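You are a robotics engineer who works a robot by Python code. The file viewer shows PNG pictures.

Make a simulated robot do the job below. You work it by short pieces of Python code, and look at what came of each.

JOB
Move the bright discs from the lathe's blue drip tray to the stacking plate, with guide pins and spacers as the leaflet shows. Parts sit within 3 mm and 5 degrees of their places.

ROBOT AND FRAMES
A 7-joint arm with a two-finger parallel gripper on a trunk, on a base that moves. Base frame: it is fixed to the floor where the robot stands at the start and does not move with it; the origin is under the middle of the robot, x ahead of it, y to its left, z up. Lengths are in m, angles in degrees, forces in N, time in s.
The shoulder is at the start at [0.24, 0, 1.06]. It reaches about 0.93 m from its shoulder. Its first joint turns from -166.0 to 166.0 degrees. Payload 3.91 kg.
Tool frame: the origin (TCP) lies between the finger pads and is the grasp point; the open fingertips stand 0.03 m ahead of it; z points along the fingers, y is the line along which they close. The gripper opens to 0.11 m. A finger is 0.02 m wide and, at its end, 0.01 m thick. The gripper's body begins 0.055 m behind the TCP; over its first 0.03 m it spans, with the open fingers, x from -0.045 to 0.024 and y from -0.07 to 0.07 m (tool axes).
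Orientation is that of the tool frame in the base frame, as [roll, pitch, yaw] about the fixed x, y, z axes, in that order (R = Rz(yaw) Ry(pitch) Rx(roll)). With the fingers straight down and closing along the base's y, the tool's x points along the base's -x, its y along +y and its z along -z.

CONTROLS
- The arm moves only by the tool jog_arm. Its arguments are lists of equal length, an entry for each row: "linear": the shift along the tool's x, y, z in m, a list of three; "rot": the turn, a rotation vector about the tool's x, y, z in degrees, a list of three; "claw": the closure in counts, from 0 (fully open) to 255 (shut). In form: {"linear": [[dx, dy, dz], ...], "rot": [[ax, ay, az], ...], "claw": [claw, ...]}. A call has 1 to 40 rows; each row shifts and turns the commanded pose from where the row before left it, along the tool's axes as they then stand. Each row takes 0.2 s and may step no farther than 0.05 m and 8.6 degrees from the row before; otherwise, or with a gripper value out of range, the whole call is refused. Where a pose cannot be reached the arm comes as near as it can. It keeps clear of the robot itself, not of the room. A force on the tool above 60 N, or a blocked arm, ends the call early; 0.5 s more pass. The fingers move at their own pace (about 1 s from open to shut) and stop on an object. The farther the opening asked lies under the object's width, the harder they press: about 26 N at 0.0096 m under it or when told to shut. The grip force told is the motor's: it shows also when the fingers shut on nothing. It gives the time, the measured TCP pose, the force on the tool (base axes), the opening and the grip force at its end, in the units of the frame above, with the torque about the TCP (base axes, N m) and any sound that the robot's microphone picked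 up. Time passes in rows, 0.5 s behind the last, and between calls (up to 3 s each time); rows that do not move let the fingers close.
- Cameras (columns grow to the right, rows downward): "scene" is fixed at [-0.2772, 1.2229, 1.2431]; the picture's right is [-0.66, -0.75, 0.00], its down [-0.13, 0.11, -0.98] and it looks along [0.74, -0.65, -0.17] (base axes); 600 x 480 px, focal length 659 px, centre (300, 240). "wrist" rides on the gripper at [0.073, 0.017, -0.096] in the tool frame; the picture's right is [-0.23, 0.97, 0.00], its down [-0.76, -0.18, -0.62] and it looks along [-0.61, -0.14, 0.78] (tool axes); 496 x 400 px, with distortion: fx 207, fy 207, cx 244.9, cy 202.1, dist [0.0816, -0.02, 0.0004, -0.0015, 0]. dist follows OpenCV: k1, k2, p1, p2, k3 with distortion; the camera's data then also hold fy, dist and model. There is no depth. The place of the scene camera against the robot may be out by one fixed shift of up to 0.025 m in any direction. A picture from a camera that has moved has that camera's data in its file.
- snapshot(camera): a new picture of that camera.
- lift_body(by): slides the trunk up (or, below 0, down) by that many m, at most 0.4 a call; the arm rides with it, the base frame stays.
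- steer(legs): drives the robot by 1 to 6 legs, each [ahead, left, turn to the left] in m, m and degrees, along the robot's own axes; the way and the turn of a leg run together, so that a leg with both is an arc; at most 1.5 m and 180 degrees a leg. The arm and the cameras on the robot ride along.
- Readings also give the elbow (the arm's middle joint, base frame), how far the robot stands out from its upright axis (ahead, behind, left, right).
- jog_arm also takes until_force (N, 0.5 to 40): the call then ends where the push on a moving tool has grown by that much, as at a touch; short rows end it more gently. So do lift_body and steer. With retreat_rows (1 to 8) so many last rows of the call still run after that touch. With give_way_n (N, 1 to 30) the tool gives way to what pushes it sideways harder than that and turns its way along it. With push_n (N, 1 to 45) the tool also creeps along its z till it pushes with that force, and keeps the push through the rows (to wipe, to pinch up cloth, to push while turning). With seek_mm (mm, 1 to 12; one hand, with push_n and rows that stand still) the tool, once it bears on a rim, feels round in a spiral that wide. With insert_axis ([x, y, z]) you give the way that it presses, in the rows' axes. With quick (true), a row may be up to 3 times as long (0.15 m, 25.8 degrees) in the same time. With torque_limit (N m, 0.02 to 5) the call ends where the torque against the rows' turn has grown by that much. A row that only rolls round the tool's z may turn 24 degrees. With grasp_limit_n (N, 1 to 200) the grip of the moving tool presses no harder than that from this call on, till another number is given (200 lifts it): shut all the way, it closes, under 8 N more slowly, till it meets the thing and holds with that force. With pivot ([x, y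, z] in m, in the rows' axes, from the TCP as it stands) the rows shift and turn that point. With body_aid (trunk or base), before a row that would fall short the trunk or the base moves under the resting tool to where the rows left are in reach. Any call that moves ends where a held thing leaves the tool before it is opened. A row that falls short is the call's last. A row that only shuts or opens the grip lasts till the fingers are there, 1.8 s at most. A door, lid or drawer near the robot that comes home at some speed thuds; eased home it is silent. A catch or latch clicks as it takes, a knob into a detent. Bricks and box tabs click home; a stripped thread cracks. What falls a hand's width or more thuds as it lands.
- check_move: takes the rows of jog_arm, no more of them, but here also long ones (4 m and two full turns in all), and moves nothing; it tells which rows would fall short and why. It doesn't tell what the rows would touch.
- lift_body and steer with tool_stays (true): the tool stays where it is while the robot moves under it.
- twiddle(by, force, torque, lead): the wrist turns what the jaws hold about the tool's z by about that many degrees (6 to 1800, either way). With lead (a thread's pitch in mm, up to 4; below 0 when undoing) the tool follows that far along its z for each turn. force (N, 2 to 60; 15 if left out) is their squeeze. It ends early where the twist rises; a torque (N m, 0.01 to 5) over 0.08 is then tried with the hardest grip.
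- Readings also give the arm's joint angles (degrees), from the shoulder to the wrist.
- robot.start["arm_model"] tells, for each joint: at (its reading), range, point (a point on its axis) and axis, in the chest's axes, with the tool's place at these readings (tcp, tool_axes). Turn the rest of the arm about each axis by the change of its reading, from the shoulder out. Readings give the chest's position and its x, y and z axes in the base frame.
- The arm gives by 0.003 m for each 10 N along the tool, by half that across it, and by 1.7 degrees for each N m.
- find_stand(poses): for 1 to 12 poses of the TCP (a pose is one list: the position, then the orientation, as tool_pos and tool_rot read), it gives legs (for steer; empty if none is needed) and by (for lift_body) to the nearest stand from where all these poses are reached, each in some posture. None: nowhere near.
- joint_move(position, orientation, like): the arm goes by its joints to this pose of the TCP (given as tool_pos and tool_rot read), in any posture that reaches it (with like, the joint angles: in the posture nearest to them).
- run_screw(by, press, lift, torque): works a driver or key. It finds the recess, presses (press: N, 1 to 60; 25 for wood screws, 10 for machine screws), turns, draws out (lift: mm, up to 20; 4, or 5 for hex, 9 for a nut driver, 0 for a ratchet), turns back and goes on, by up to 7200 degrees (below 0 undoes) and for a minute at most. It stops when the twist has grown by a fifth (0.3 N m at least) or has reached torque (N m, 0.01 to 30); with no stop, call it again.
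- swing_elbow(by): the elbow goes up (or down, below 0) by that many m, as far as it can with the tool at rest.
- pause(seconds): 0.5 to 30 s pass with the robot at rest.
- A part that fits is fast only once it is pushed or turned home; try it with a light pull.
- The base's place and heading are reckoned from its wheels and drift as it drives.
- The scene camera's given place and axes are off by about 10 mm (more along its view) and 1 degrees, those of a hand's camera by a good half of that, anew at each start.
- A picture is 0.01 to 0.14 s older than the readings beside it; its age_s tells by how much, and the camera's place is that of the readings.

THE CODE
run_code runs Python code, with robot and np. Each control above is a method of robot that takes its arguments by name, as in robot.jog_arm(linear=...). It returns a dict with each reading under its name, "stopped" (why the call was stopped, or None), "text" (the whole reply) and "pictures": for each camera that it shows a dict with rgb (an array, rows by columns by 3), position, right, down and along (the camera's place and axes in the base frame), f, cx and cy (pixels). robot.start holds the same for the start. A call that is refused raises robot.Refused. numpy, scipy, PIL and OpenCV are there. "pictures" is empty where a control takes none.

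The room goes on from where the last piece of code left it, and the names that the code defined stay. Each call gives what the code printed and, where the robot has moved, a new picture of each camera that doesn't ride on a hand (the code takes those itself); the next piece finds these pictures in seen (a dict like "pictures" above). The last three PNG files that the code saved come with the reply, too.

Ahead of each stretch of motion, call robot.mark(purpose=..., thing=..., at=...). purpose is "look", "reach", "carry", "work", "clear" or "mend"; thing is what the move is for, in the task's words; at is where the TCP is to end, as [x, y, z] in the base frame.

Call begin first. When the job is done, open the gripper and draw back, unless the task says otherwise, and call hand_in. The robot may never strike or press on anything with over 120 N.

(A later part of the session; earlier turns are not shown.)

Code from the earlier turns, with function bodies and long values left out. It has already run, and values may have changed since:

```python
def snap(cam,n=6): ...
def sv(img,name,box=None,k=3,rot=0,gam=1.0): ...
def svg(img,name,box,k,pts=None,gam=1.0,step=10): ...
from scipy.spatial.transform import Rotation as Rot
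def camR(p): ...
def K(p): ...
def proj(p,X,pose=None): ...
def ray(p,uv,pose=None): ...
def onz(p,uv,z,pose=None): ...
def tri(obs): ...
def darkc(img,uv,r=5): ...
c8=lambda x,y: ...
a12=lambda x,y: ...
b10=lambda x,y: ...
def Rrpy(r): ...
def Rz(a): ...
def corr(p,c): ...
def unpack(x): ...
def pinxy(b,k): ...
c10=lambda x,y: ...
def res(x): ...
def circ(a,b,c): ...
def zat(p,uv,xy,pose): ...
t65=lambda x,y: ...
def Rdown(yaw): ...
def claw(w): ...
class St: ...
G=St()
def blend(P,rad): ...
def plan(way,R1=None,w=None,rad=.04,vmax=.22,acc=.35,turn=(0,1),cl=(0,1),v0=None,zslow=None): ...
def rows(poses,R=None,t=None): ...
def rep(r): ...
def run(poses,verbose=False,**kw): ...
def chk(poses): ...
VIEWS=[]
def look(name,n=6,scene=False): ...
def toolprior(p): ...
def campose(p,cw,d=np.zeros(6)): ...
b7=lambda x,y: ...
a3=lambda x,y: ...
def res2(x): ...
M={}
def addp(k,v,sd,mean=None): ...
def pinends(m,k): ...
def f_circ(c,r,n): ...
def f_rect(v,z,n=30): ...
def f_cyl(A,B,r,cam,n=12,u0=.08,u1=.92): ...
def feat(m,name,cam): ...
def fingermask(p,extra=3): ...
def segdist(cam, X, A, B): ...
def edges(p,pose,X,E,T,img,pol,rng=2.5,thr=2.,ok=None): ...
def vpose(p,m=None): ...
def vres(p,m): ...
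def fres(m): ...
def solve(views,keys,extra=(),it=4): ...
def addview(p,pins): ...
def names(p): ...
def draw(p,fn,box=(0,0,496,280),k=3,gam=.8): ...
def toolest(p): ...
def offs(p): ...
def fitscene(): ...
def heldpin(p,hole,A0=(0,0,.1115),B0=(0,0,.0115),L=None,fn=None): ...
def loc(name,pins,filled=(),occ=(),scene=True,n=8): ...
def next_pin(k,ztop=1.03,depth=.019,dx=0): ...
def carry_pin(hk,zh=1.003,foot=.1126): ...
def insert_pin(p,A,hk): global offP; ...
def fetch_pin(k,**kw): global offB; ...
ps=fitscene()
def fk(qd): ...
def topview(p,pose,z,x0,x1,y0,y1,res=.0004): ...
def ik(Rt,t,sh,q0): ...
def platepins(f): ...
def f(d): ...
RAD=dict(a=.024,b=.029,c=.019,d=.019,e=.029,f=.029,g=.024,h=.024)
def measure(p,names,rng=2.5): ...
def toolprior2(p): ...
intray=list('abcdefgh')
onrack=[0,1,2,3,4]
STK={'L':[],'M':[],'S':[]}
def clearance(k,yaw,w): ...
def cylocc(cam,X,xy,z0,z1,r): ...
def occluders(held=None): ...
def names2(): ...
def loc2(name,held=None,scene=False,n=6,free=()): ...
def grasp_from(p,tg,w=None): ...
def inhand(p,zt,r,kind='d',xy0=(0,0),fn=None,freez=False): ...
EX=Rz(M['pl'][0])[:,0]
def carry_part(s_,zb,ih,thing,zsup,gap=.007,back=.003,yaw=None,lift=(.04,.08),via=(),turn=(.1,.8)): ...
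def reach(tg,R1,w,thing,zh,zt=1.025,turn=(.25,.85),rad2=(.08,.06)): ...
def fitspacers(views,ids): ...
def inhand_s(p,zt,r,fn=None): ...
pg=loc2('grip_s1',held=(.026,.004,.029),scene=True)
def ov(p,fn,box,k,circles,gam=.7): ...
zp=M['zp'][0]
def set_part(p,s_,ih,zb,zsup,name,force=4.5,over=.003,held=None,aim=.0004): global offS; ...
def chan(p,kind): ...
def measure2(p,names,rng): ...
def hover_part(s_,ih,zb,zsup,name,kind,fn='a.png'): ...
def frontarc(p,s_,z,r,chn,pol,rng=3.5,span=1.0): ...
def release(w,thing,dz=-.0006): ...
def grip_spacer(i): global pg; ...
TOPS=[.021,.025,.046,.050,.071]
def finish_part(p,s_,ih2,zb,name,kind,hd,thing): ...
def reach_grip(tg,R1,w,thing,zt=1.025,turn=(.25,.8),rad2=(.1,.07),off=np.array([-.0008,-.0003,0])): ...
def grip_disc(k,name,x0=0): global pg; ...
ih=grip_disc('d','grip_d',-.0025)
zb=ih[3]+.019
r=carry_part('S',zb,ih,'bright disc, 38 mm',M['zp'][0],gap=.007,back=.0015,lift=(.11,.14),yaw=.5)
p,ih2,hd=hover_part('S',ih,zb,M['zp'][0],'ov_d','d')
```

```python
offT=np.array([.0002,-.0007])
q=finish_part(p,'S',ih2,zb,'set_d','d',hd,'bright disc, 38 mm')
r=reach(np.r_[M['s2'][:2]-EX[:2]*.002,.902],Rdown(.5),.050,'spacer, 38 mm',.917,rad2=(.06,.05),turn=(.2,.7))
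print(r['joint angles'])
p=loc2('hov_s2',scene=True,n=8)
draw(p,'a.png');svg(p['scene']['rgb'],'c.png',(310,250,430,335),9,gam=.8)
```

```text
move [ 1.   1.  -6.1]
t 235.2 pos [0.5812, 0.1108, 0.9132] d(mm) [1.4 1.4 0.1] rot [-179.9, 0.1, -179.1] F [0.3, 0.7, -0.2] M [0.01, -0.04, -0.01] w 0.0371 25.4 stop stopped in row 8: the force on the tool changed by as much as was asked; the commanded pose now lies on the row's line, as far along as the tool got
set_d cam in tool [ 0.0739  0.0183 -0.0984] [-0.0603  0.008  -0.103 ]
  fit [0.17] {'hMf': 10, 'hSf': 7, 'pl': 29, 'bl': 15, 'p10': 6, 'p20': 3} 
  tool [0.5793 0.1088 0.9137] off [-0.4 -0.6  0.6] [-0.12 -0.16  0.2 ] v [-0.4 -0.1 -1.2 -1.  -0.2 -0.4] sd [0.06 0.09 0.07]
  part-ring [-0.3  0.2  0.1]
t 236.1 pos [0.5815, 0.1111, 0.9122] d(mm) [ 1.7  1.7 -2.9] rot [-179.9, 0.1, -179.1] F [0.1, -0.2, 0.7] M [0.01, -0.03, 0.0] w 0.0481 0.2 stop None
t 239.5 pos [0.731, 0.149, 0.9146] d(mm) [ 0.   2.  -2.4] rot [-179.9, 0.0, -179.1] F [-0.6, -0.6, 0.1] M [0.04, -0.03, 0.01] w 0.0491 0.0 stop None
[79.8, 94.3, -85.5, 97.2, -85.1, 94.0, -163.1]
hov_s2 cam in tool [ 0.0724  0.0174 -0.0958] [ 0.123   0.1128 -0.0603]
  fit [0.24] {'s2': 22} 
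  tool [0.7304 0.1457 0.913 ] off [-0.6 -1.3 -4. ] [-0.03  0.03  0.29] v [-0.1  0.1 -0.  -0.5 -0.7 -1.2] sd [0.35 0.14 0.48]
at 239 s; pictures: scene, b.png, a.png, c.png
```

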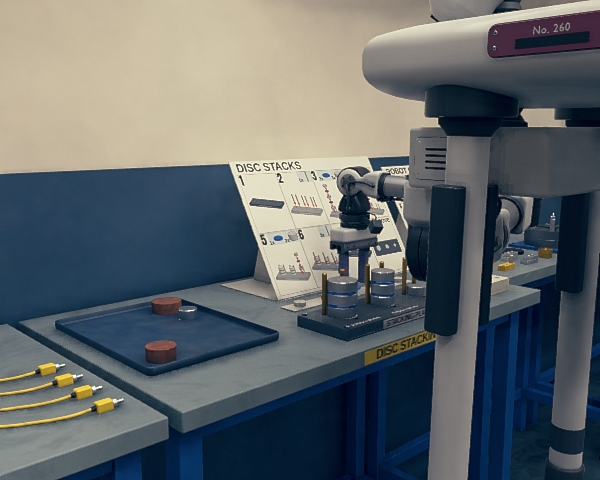

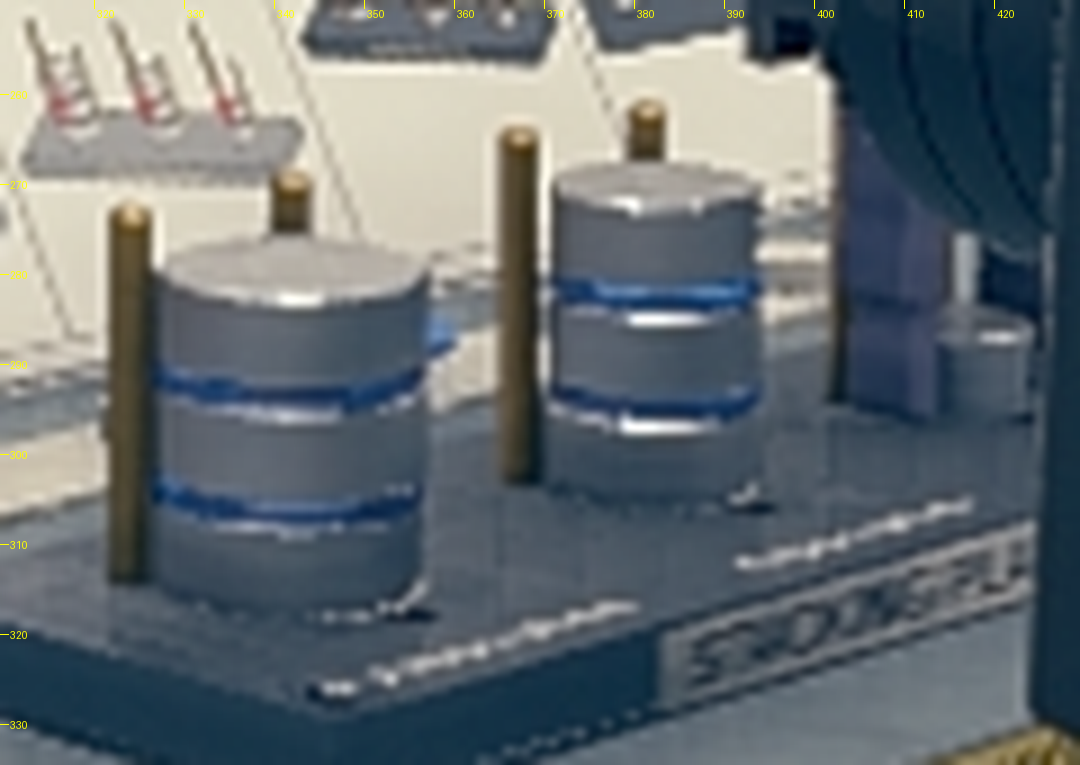

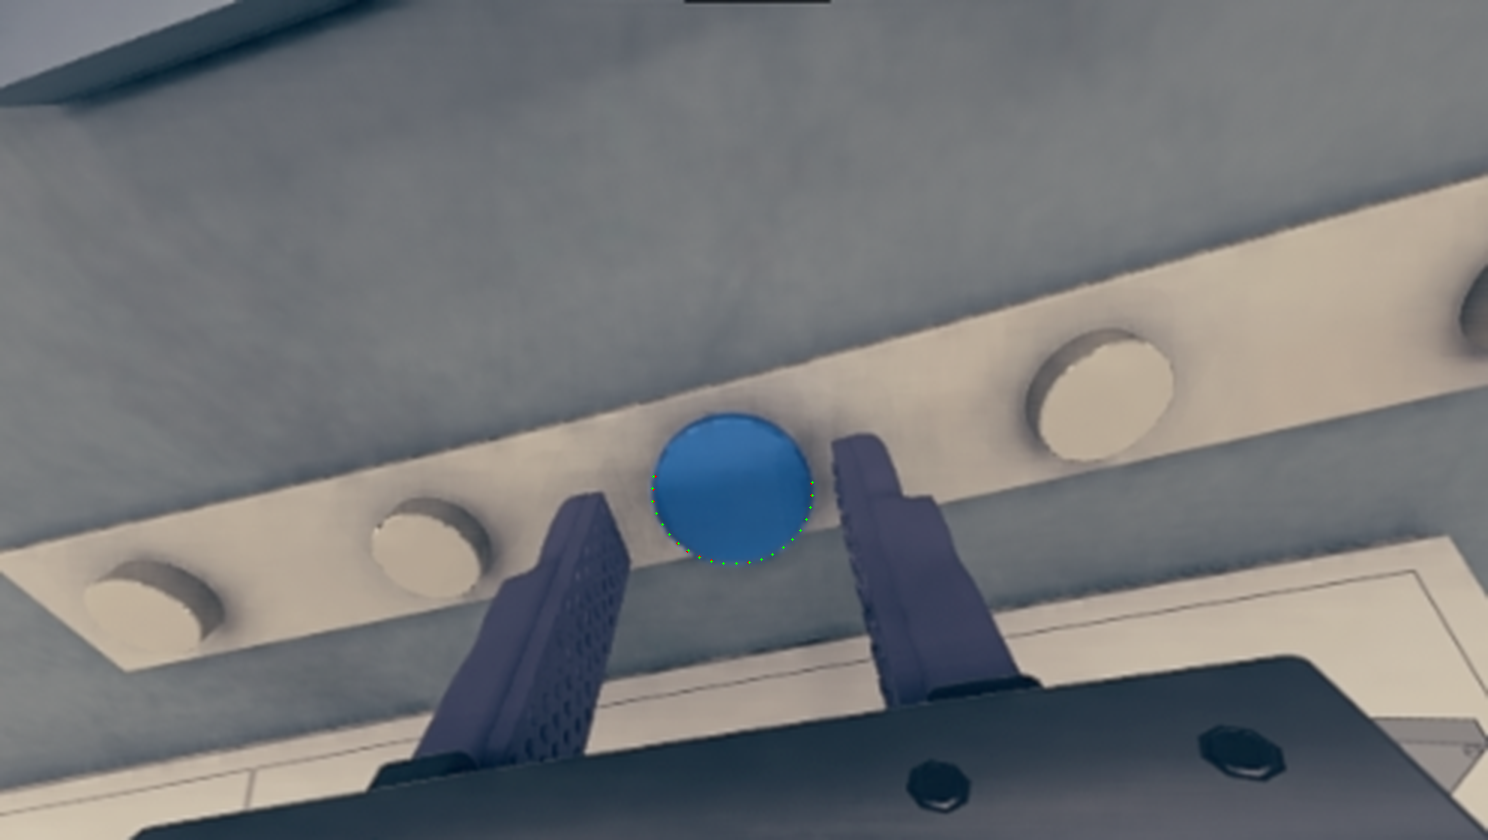

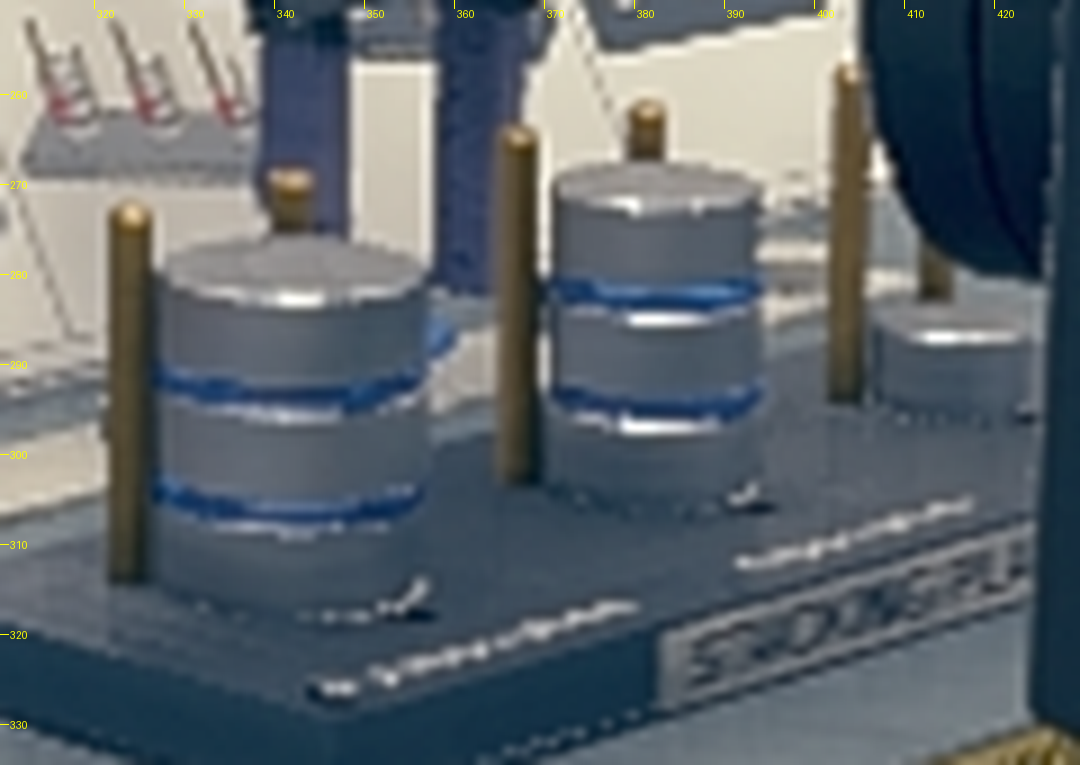

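```python
for z0 in(.038,.039,.040): x=inhand_s(p,z0,.0188)
print(p['prior'][1],.8751+x[3])
S=p['scene'];R_,t_=p['prior']
tips=[t_+R_@np.array([x_,y,.0308]) for x_ in(-.0092,.0092) for y in(.0245,.0345,-.0245,-.0345)]
svg(S['rgb'],'c.png',(330,260,380,295),22,gam=.8,pts=proj(S,np.array(tips),ps))
```

```text
in hand (mm) x,y,z [-3.38  1.11 39.16] n 72 med 0.23
  in hand (mm) x,y,z [-3.33  1.13 39.06] n 72 med 0.24
  in hand (mm) x,y,z [-3.47  1.09 39.34] n 72 med 0.27
[0.7309 0.1464 0.9142] 0.9144441867810895
at 239 s; pictures: c.png
```

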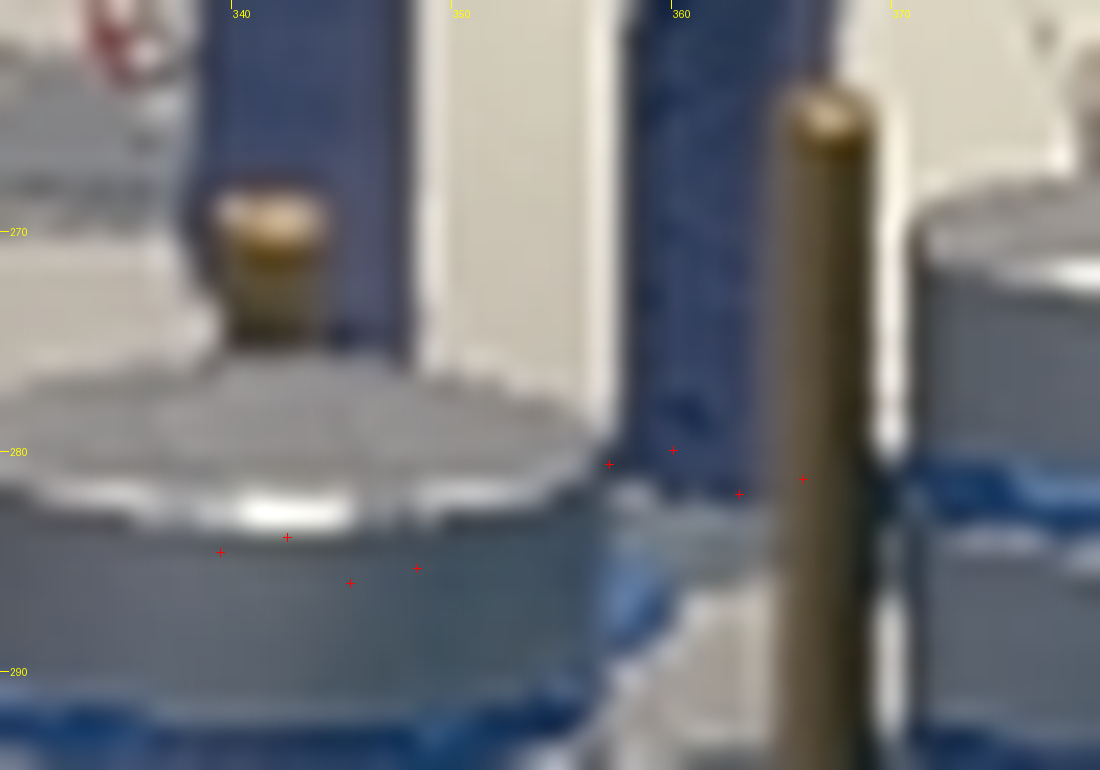

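```python
c=G.t+[.0007,.001,-.0126]
pl=plan([np.r_[c[:2],c[2]+.007],c],rad=.005,vmax=.06,acc=.2);r=run(pl+[(pl[-1][0],pl[-1][1],255)])
onrack.remove(2)
pg=look('grip_s2',6);ih=inhand_s(pg,.0266,.0188,fn='b.png');zb=ih[3]+.0037
assert .025<ih[3]<.0282 and .035<r['grip_width']<.038
offS=np.array([-.0002,-.0007,-.0025])
r=carry_part('S',zb,ih,'spacer, 38 mm',STK['S'][-1]['top'],gap=.006,back=.0015,lift=(.09,.06),yaw=.5)
p,ih2,hd=hover_part('S',ih,zb,STK['S'][-1]['top'],'ov_s2','s')
```

```text
t 241.2 pos [0.7332, 0.1508, 0.9025] d(mm) [ 1.5  2.8 -1.9] rot [-179.9, 0.0, -179.1] F [0.6, -0.1, -0.6] M [0.0, -0.02, -0.03] w 0.0366 25.5 stop None
grip_s2 cam in tool [ 0.0727  0.0159 -0.0967] [ 0.0894  0.1072 -0.0675]
  in hand (mm) x,y,z [-1.78 -0.3  27.68] n 49 med 0.14
t 244.8 pos [0.582, 0.1112, 0.9365] d(mm) [ 2.1  1.8 -3.8] rot [-179.9, 0.0, -179.1] F [-0.7, -0.2, -0.4] M [0.01, -0.02, -0.02] w 0.0366 25.9 stop None
ov_s2 cam in tool [ 0.0742  0.0173 -0.0972] [0.0622 0.111  0.0553]
  fit [0.18] {'hMf': 10, 'hSf': 11, 'pl': 28, 'bl': 25, 'p10': 12, 'p20': 11} 
  tool [0.5801 0.1087 0.9371] off [ 0.3 -0.8 -3.1] [-0.    0.02  0.18] v [-0.1  0.6 -1.  -0.8 -0.3  0.3] sd [0.08 0.1  0.09]
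  in hand (mm) x,y,z [-1.72 -0.3  27.63] n 49 med 0.38
part-ring [-1.1071 -0.094   5.3765]
at 245 s; pictures: scene, b.png, a.png, c.png
```

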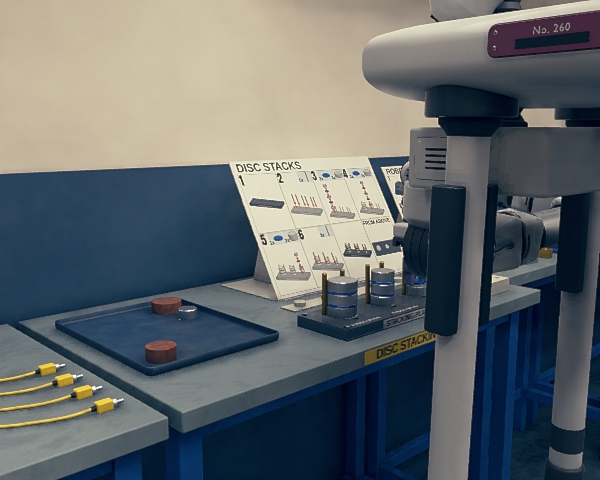

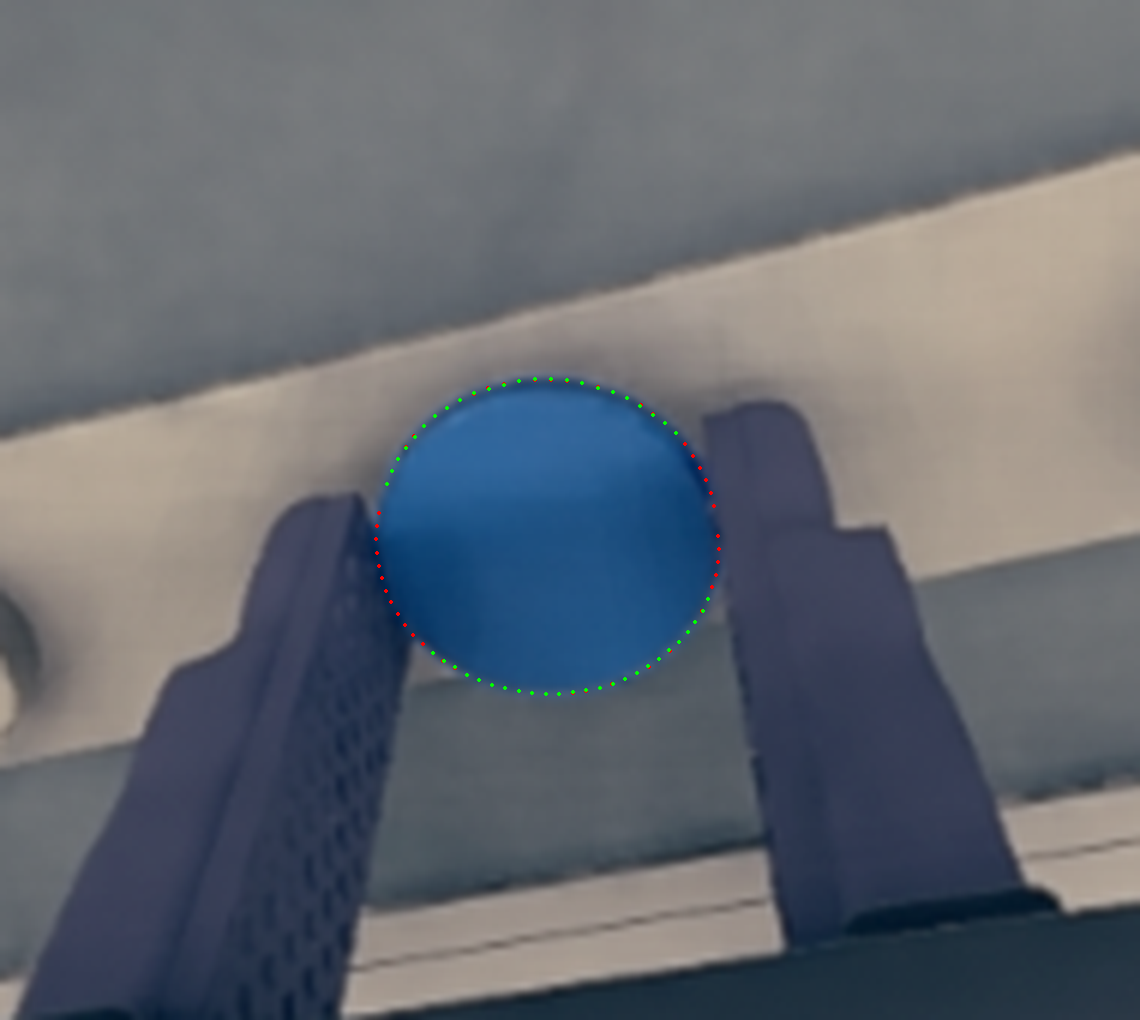

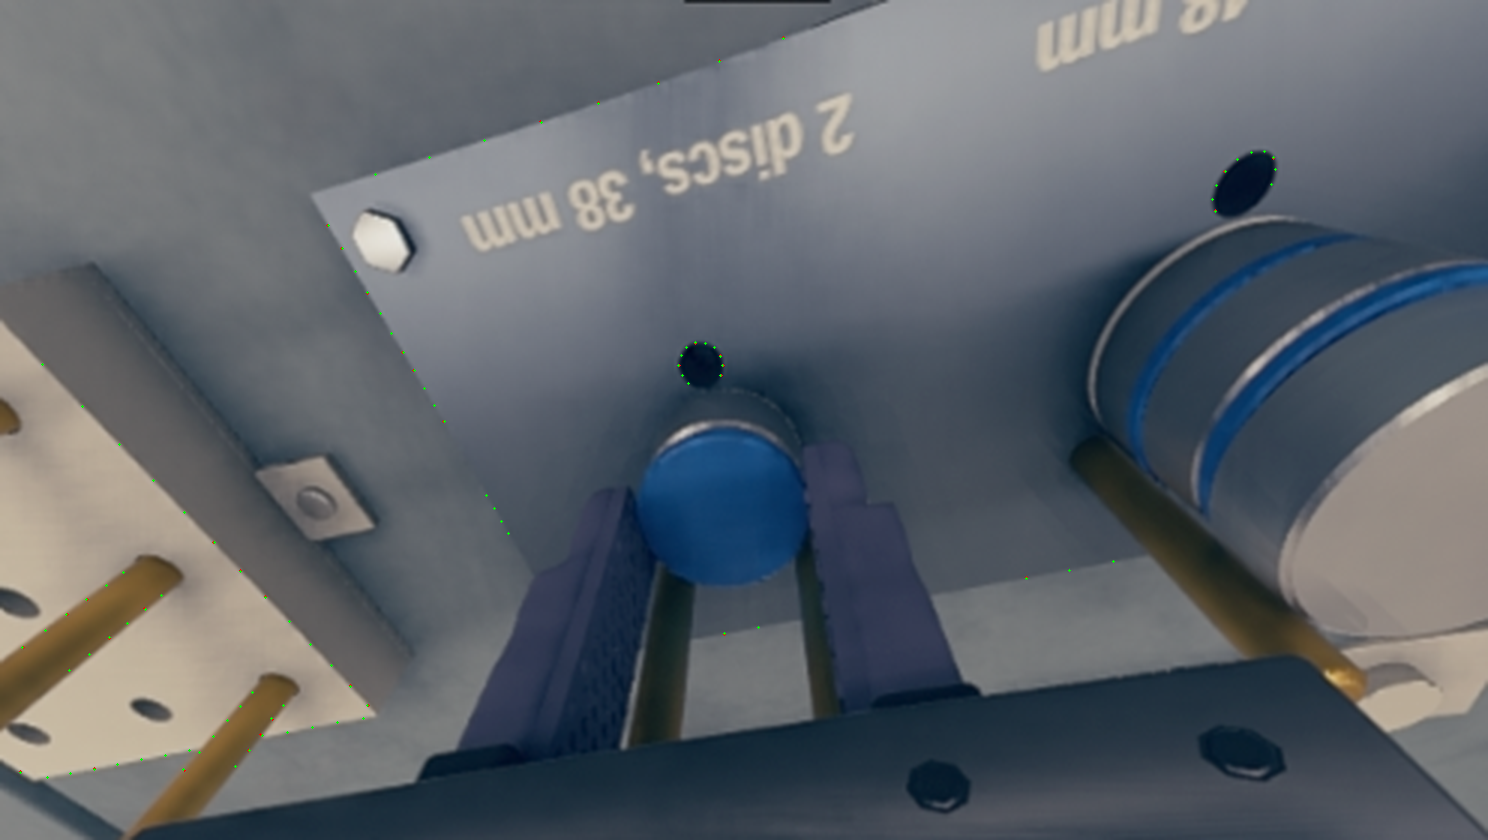

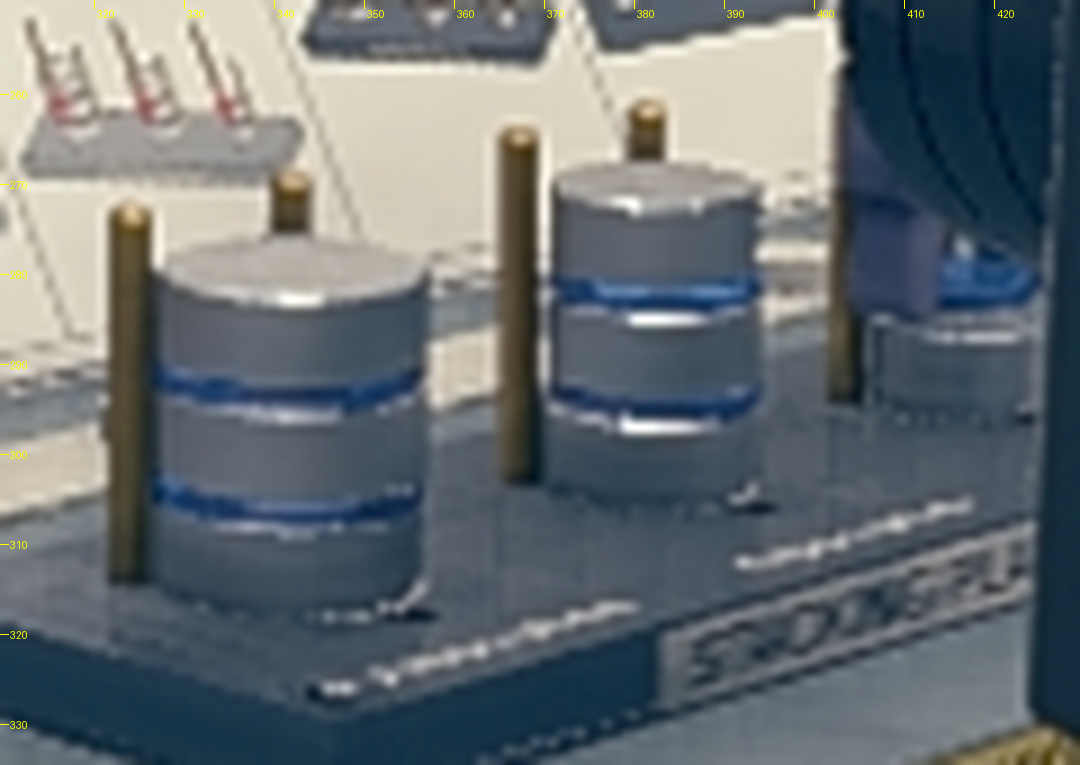

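```python
G.t=G.t+[0,0,-.0025];p['cmd']=(G.R,G.t.copy());offS=np.array([0,-.0007,-.0005])
offT=np.array([0.,-.0007])
q=finish_part(p,'S',ih2,zb,'set_s2','s',hd,'spacer, 38 mm')
r=reach_grip(np.r_[M['dc'][:2]-EX[:2]*.0025,.8965],Rdown(.5),.049,'bright disc, 38 mm',off=np.array([-.0007,-.0008,-.0003]))
ih=grip_disc('c','grip_c',-.0025);zb=ih[3]+.019
r=carry_part('S',zb,ih,'bright disc, 38 mm',STK['S'][-1]['top'],gap=.007,back=.0015,lift=(.11,.12),yaw=.5)
p,ih2,hd=hover_part('S',ih,zb,STK['S'][-1]['top'],'ov_c','d')
print('spacer offset',frontarc(p,'S',M['zp'][0]+.0213,.0188,'br',-1,span=.7))
```

```text
move [ 1.7  0.1 -5.4]
t 246.6 pos [0.583, 0.1107, 0.9319] d(mm) [1.4 1.2 1. ] rot [-179.9, 0.1, -179.1] F [0.7, 0.6, 0.7] M [-0.01, 0.05, -0.01] w 0.0366 25.8 stop None
set_s2 cam in tool [ 0.0736  0.0172 -0.0972] [ 0.0999 -0.0487  0.0258]
  fit [0.2] {'hMf': 10, 'hSf': 11, 'pl': 29, 'bl': 22, 'p10': 12, 'p20': 11} 
  tool [0.5816 0.1089 0.9323] off [-0.  -0.6  1.4] [-0.01 -0.02  0.17] v [ 0.9  1.  -0.5 -0.7  0.6  0.1] sd [0.07 0.1  0.08]
  part-ring [0.3 0.1 0.5]
t 247.1 pos [0.5823, 0.1115, 0.9303] d(mm) [ 0.7  2.  -0.6] rot [-179.9, 0.0, -179.1] F [-0.6, -0.2, 0.2] M [0.03, 0.01, 0.01] w 0.0477 0.1 stop None
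t 253.5 pos [0.805, 0.5427, 0.8967] d(mm) [-1.7  2.9 -0.1] rot [-179.9, -0.1, -179.1] F [-0.9, 0.0, 0.2] M [-0.01, 0.01, 0.0] w 0.0372 26.0 stop None
grip_c cam in tool [ 0.0728  0.0178 -0.0963] [ 0.0198  0.0198 -0.071 ]
  fit [] {} 
  tool [0.8057 0.5401 0.8966] off [-1.   0.2 -0.2] [-0.08  0.09  0.26] v [0. 0. 0. 0. 0. 0.] sd [1.  1.  0.7]
  in hand (mm) x,y,r,z [-2.52 -0.05 19.   15.25] n 46 med 0.21
t 258.7 pos [0.5807, 0.1112, 0.9447] d(mm) [ 1.8  2.1 -0.5] rot [180.0, -0.1, -179.1] F [0.0, -0.5, -1.9] M [0.0, 0.03, -0.03] w 0.0372 25.7 stop None
ov_c cam in tool [ 0.0743  0.0177 -0.0977] [ 0.1415 -0.096  -0.0577]
  fit [0.15] {'hMf': 10, 'hSf': 11, 'pl': 29, 'bl': 27, 'p10': 14, 'p20': 14} 
  tool [0.5784 0.1098 0.9456] off [-0.5  0.6  0.4] [0.04 0.21 0.18] v [ 0.8  1.  -0.8 -1.1  0.7  0.3] sd [0.09 0.11 0.09]
  in hand (mm) x,y,r,z [-2.56 -0.04 18.97 15.25] n 42 med 0.18
part-ring [-2.0807  1.2884  6.9213]
spacer offset (array([-0.1,  1. ]), 25)
at 259 s; pictures: scene, b.png, a.png, c.png
```

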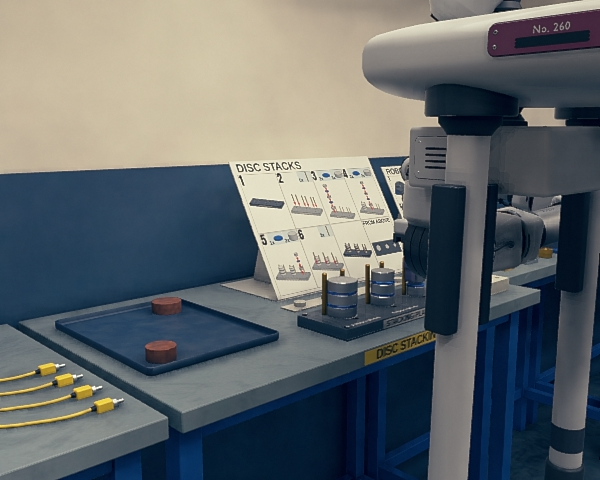

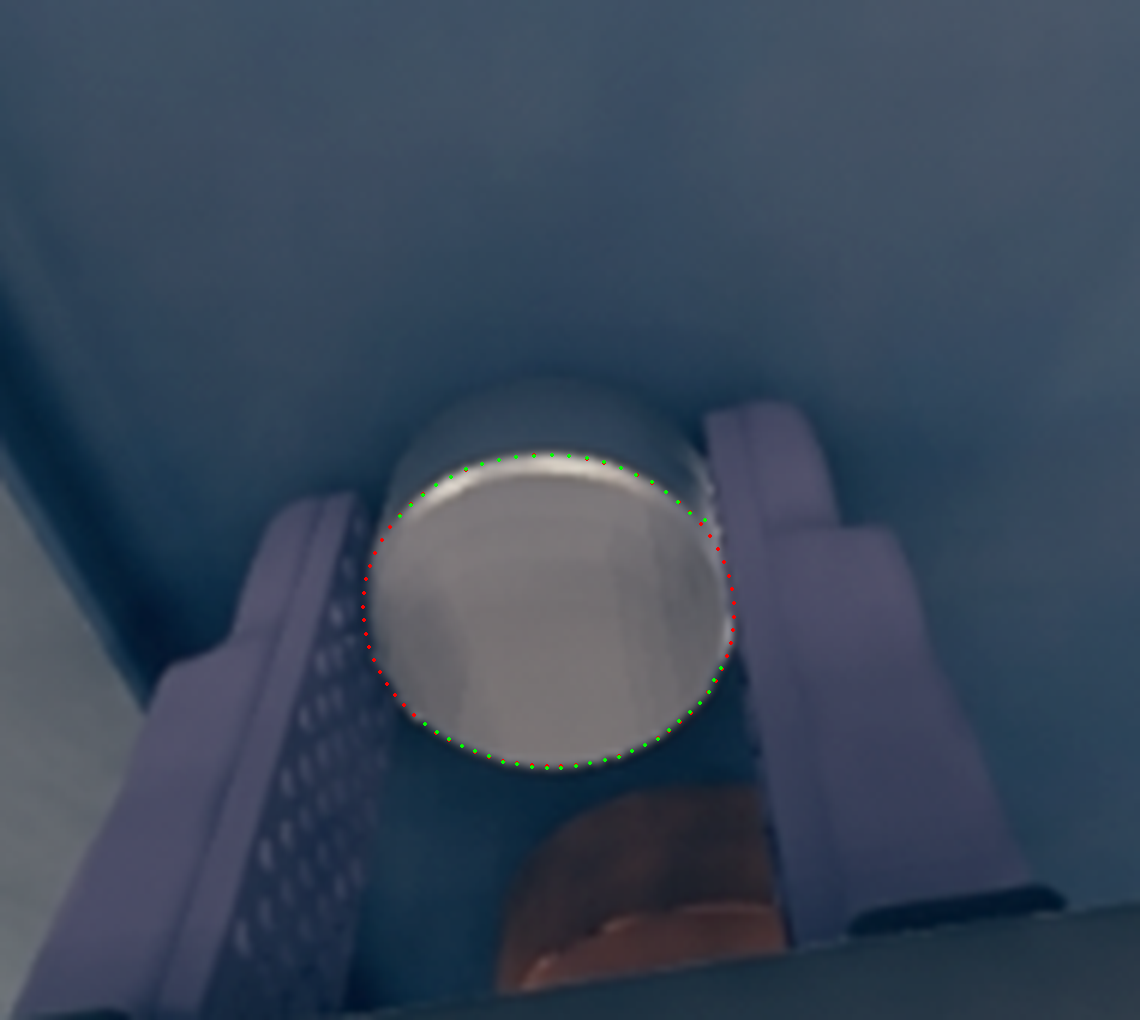

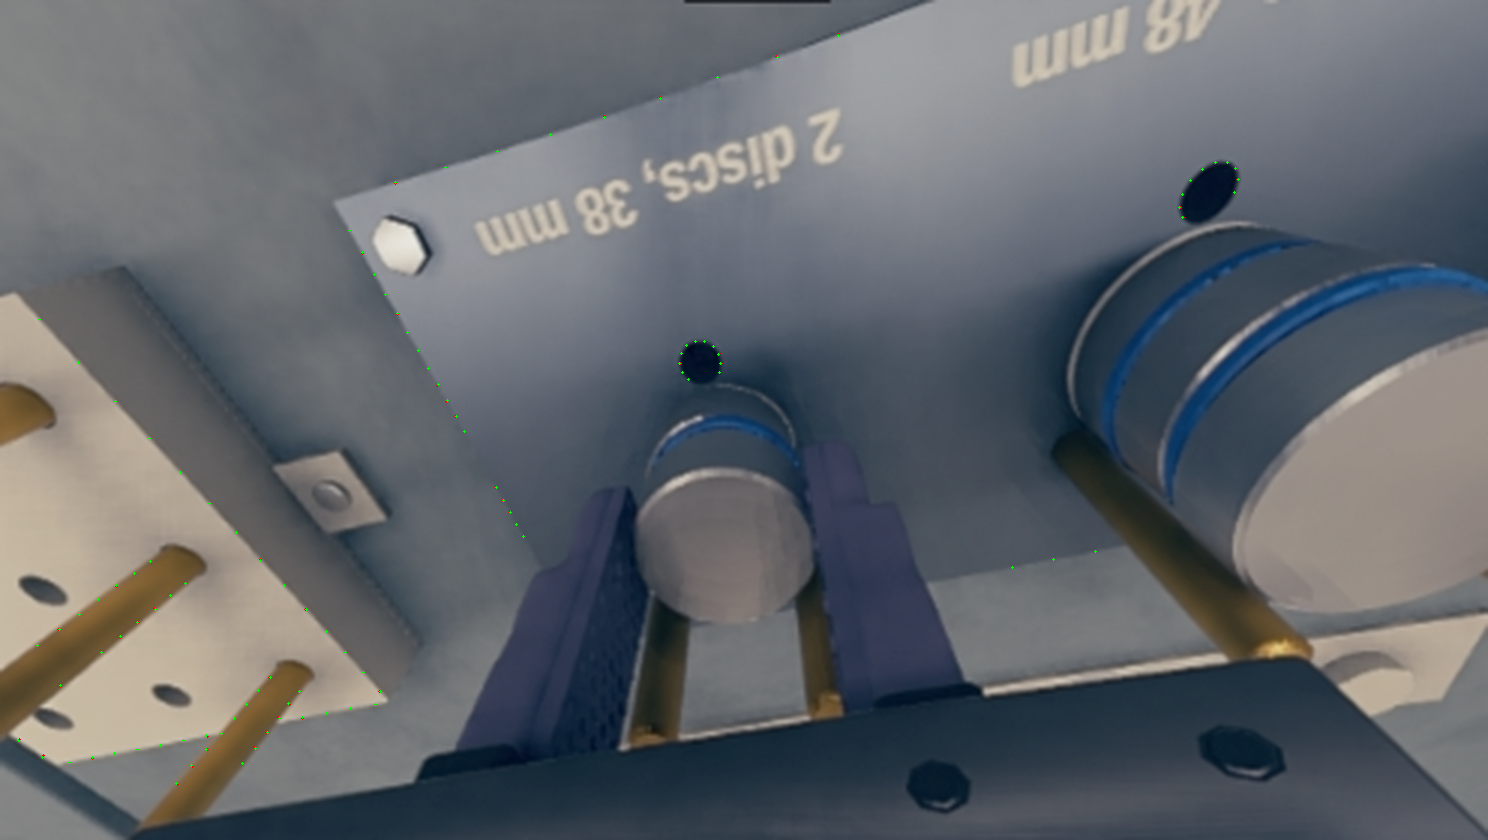

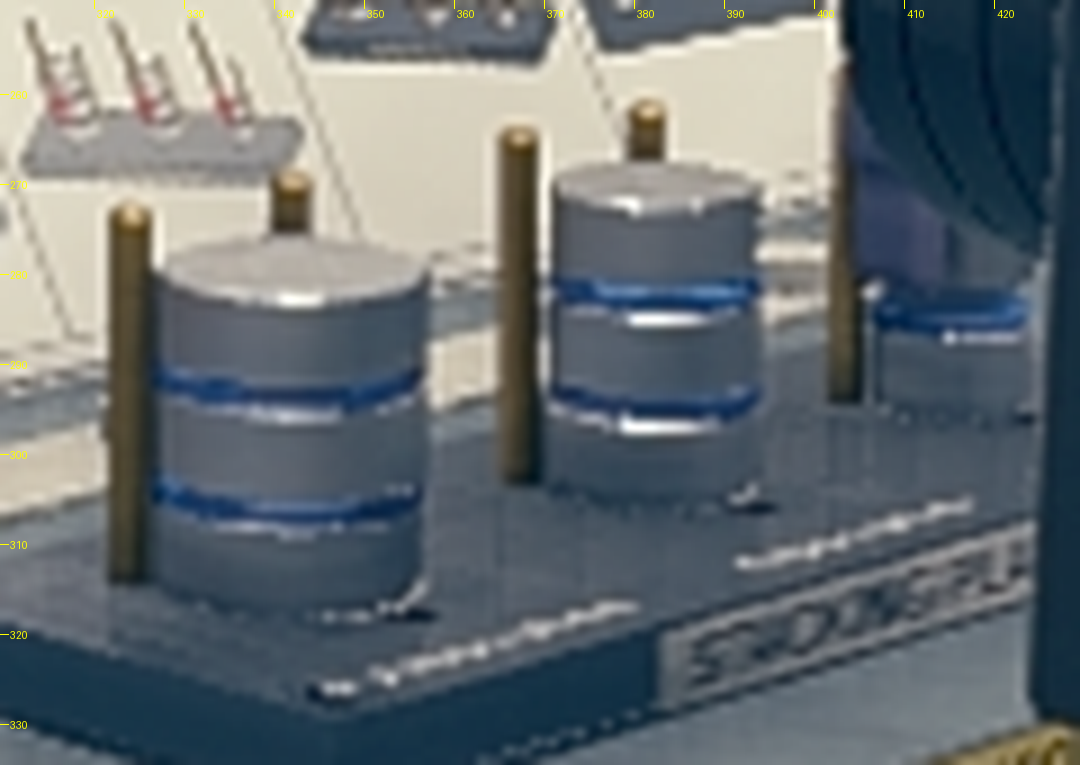

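```python
offT=np.array([-.0002,.0001])
q=finish_part(p,'S',ih2,zb,'set_c','d',hd,'bright disc, 38 mm')
RF=Rdown(-35)
for k,h in zip([(0,0),(1,0),(2,0)],['Lf','Mf','Sf']):
    a=pinxy(M['bg'],k);b_=M['h'+h]
    print(k,h,chk([(G.R,np.r_[G.t[:2],1.025],100),(RF,np.r_[a,1.025],100),(RF,np.r_[a,.975],100),(RF,np.r_[a,1.03],100),(RF,np.r_[b_[0]-.014,.06,1.03],100),(RF,np.r_[b_[0]-.014,b_[1],1.025],100),(RF,np.r_[b_,1.01],100),(RF,np.r_[b_,.978],100)]))
```

```text
move [ 2.3 -0.9 -6.9]
t 260.9 pos [0.5822, 0.1093, 0.94] d(mm) [1.  1.1 4.2] rot [-179.9, -0.1, -179.1] F [0.6, -0.5, 0.3] M [-0.02, 0.01, 0.01] w 0.0372 25.7 stop stopped in row 8: the force on the tool changed by as much as was asked; the commanded pose now lies on the row's line, as far along as the tool got
set_c cam in tool [ 0.0728  0.0172 -0.0959] [0.1733 0.0085 0.0062]
  fit [0.17] {'hMf': 10, 'hSf': 11, 'pl': 29, 'bl': 24, 'p10': 13, 'p20': 13} 
  tool [0.5815 0.1072 0.9388] off [ 0.3 -1.   3.1] [0.02 0.18 0.17] v [ 1.1  0.4 -1.1 -0.2  0.3 -0.8] sd [0.08 0.1  0.09]
  part-ring [ 1.  -1.3  0.2]
Traceback (most recent call last):
  File "code69", line 3, in <module>
    q=finish_part(p,'S',ih2,zb,'set_c','d',hd,'bright disc, 38 mm')
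  File "code52", line 6, in finish_part
    assert np.hypot(*q['err'][:2])<.0016 and -.0012<q['err'][2]<.002 and q['err'][0]>-.0007,q['err']
           ^^^^^^^^^^^^^^^^^^^^^^^^^^^^^^^^^^^^^^^^^^^^^^^^^^^^^^^^^^^^^^^^^^^^^^^^^^^^^^^^
AssertionError: [ 0.001  -0.0013  0.0002]
at 261 s; pictures: scene, b.png
```

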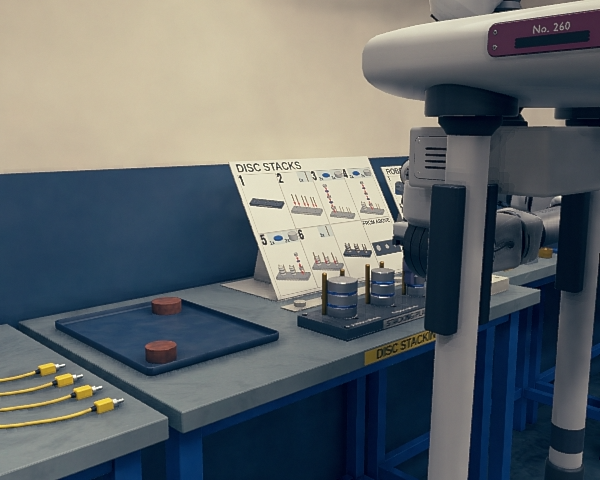

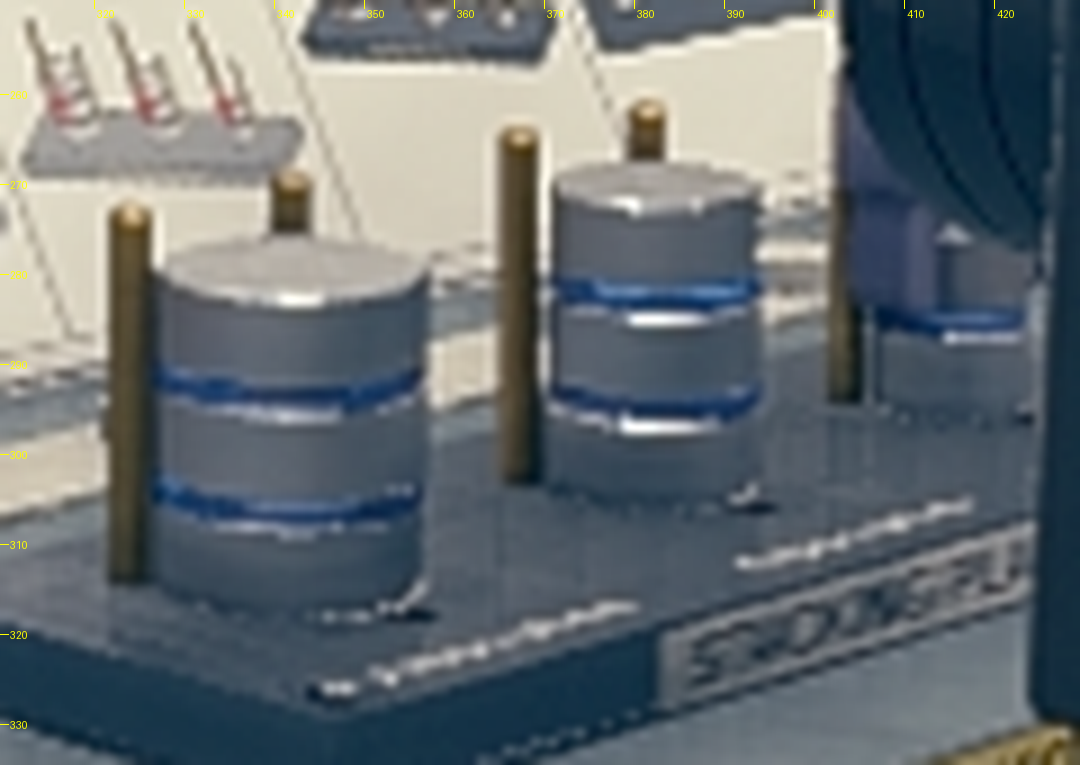

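```python
for sp in(.7,1.0,1.25): print('spacer offset',frontarc(q,'S',M['zp'][0]+.0213,.0188,'br',-1,span=sp),frontarc(p,'S',M['zp'][0]+.0213,.0188,'br',-1,span=sp))
inhand(q,ih2[3],ih2[2],xy0=ih2[:2])
ov(q,'c.png',(200,105,285,215),10,[(np.r_[M['rS'][:2],zp+z_],.019,c_) for z_,c_ in((.001,(0,255,0)),(.021,(255,255,0)),(.044,(0,255,255)))])
```

```text
spacer offset (array([0.7, 0.1]), 25) (array([-0.1,  1. ]), 25)
spacer offset (array([0.7, 0. ]), 23) (array([-0.2,  0.9]), 23)
spacer offset (array([0.7, 0. ]), 21) (array([-0.3,  0.8]), 21)
  in hand (mm) x,y,r,z [ 2.18  0.87 19.25 15.25] n 14 med 0.35
at 261 s; pictures: c.png
```

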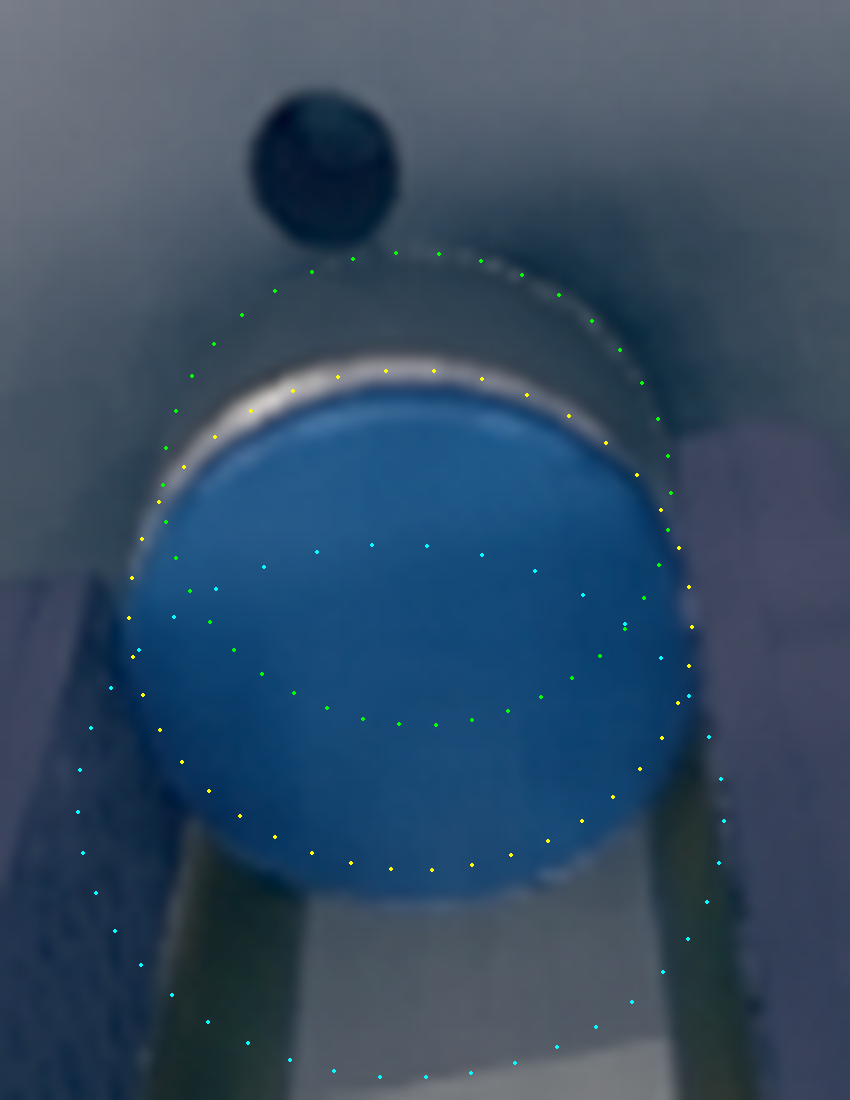

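```python
q=VIEWS[-1];print(q['name'])
for sp in(.7,1.0,1.25): print('spacer offset',frontarc(q,'S',M['zp'][0]+.0213,.0188,'br',-1,span=sp))
inhand(q,ih2[3],ih2[2],xy0=ih2[:2])
ov(q,'c.png',(200,105,285,215),10,[(np.r_[M['rS'][:2],zp+z_],.019,c_) for z_,c_ in((.001,(0,255,0)),(.021,(255,255,0)),(.044,(0,255,255)))])
```

```text
set_c
spacer offset (array([-0. ,  0.7]), 25)
spacer offset (array([-0.1,  0.6]), 22)
spacer offset (array([-0.1,  0.6]), 19)
  in hand (mm) x,y,r,z [-2.58 -0.06 18.98 15.25] n 46 med 0.15
at 261 s; pictures: c.png
```

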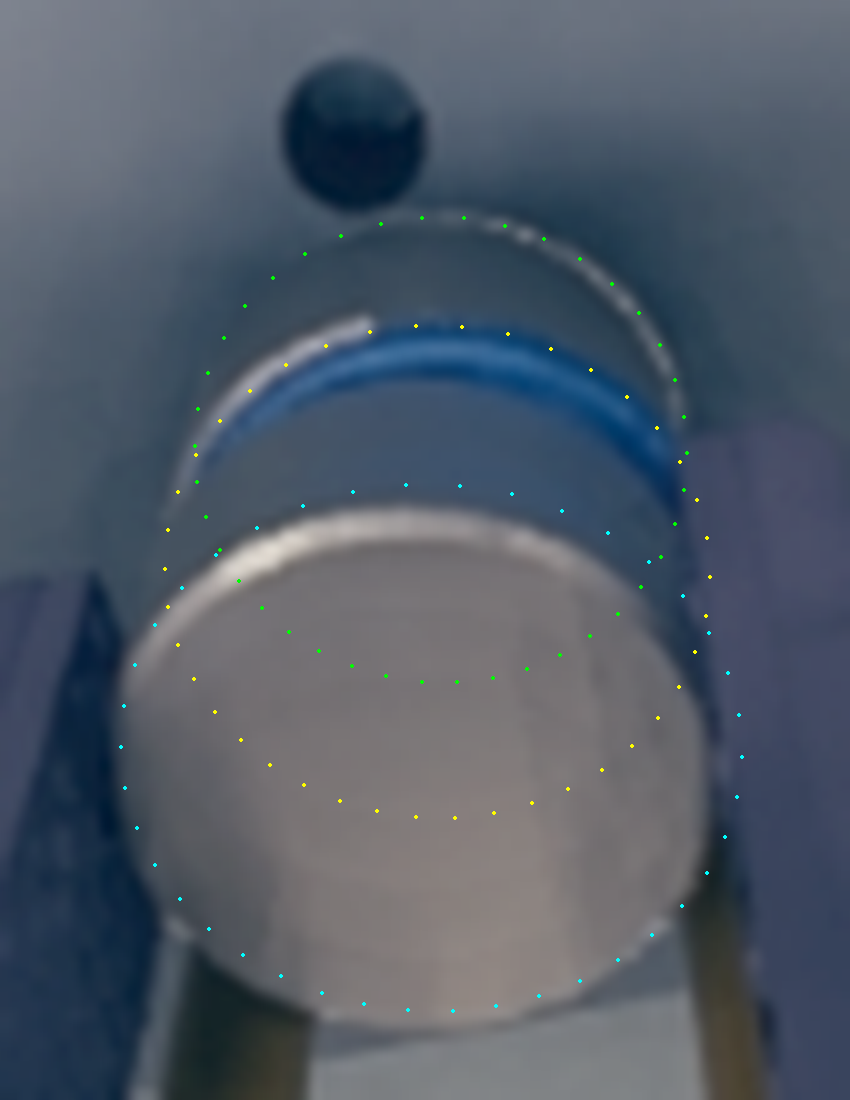

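```python
STK['S'].append(dict(kind='d',r=.019,top=M['zp'][0]+TOPS[2],xy=M['rS'][:2]+q['err'][:2]))
RF=Rdown(-35)
for k,h in zip([(0,0),(1,0),(2,0)],['Lf','Mf','Sf']):
    a=pinxy(M['bg'],k);b_=M['h'+h]
    t=chk([(G.R,np.r_[G.t[:2],1.025],100),(Rdown(-20),np.r_[(a+G.t[:2])/2,1.025],100),(RF,np.r_[a,1.025],100),(RF,np.r_[a,.975],100),(RF,np.r_[a,1.03],100),(RF,np.r_[b_[0]-.014,.06,1.03],100),(RF,np.r_[b_[0]-.014,b_[1],1.025],100),(RF,np.r_[b_,1.01],100),(RF,np.r_[b_,.978],100)]);print(k,h,t);assert t.startswith('every')
release(.048,'bright disc, 38 mm',dz=0)
a=pinxy(M['bg'],(0,0))
robot.mark(purpose='reach',thing='guide pin',at=[a[0],a[1],.983])
pl=plan([np.r_[G.t[:2],1.03],np.r_[a,1.03],np.r_[a,1.002]],R1=RF,w=.024,rad=[(.032,.06),(.06,.022)],turn=(.22,.75),cl=(.3,.8),v0=(.015,.08))
t=chk(pl);print(t);assert t.startswith('every')
r=run(pl);print(r['joint angles'])
p=loc2('hov_p00',scene=True)
print('pin top-tool',1000*(pinends(M,(0,0))[1]-toolest(p)[1]))
draw(p,'a.png')
```

```text
(0, 0) Lf every row is in reach
(1, 0) Mf every row is in reach
(2, 0) Sf every row is in reach
t 261.7 pos [0.5823, 0.1092, 0.94] d(mm) [1.1 1.  1.6] rot [-179.9, -0.1, -179.1] F [0.3, -0.6, -0.5] M [0.03, 0.0, 0.01] w 0.0483 0.0 stop None
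every row is in reach
t 264.7 pos [0.535, -0.0472, 1.0013] d(mm) [ 1.   0.5 -0.7] rot [179.7, -0.1, 145.3] F [0.5, 0.6, -0.2] M [-0.01, -0.01, 0.03] w 0.0248 0.1 stop None
[108.7, 101.5, -79.7, 92.0, -77.7, 99.6, -160.0]
hov_p00 cam in tool [ 0.0731  0.0177 -0.0951] [-0.0655  0.0303 -0.0802]
  fit [0.14] {'pl': 34, 'bl': 36, 'p00': 24, 't00': 7} 
  tool [ 0.5334 -0.0485  1.0019] off [-0.7 -0.8 -0.1] [ 0.33 -0.12  0.16] v [ 0.8  0.4 -0.2 -1.1  0.9  1.3] sd [0.15 0.17 0.26]
pin top-tool [  0.8116   1.0053 -40.8243]
at 265 s; pictures: scene, a.png
```

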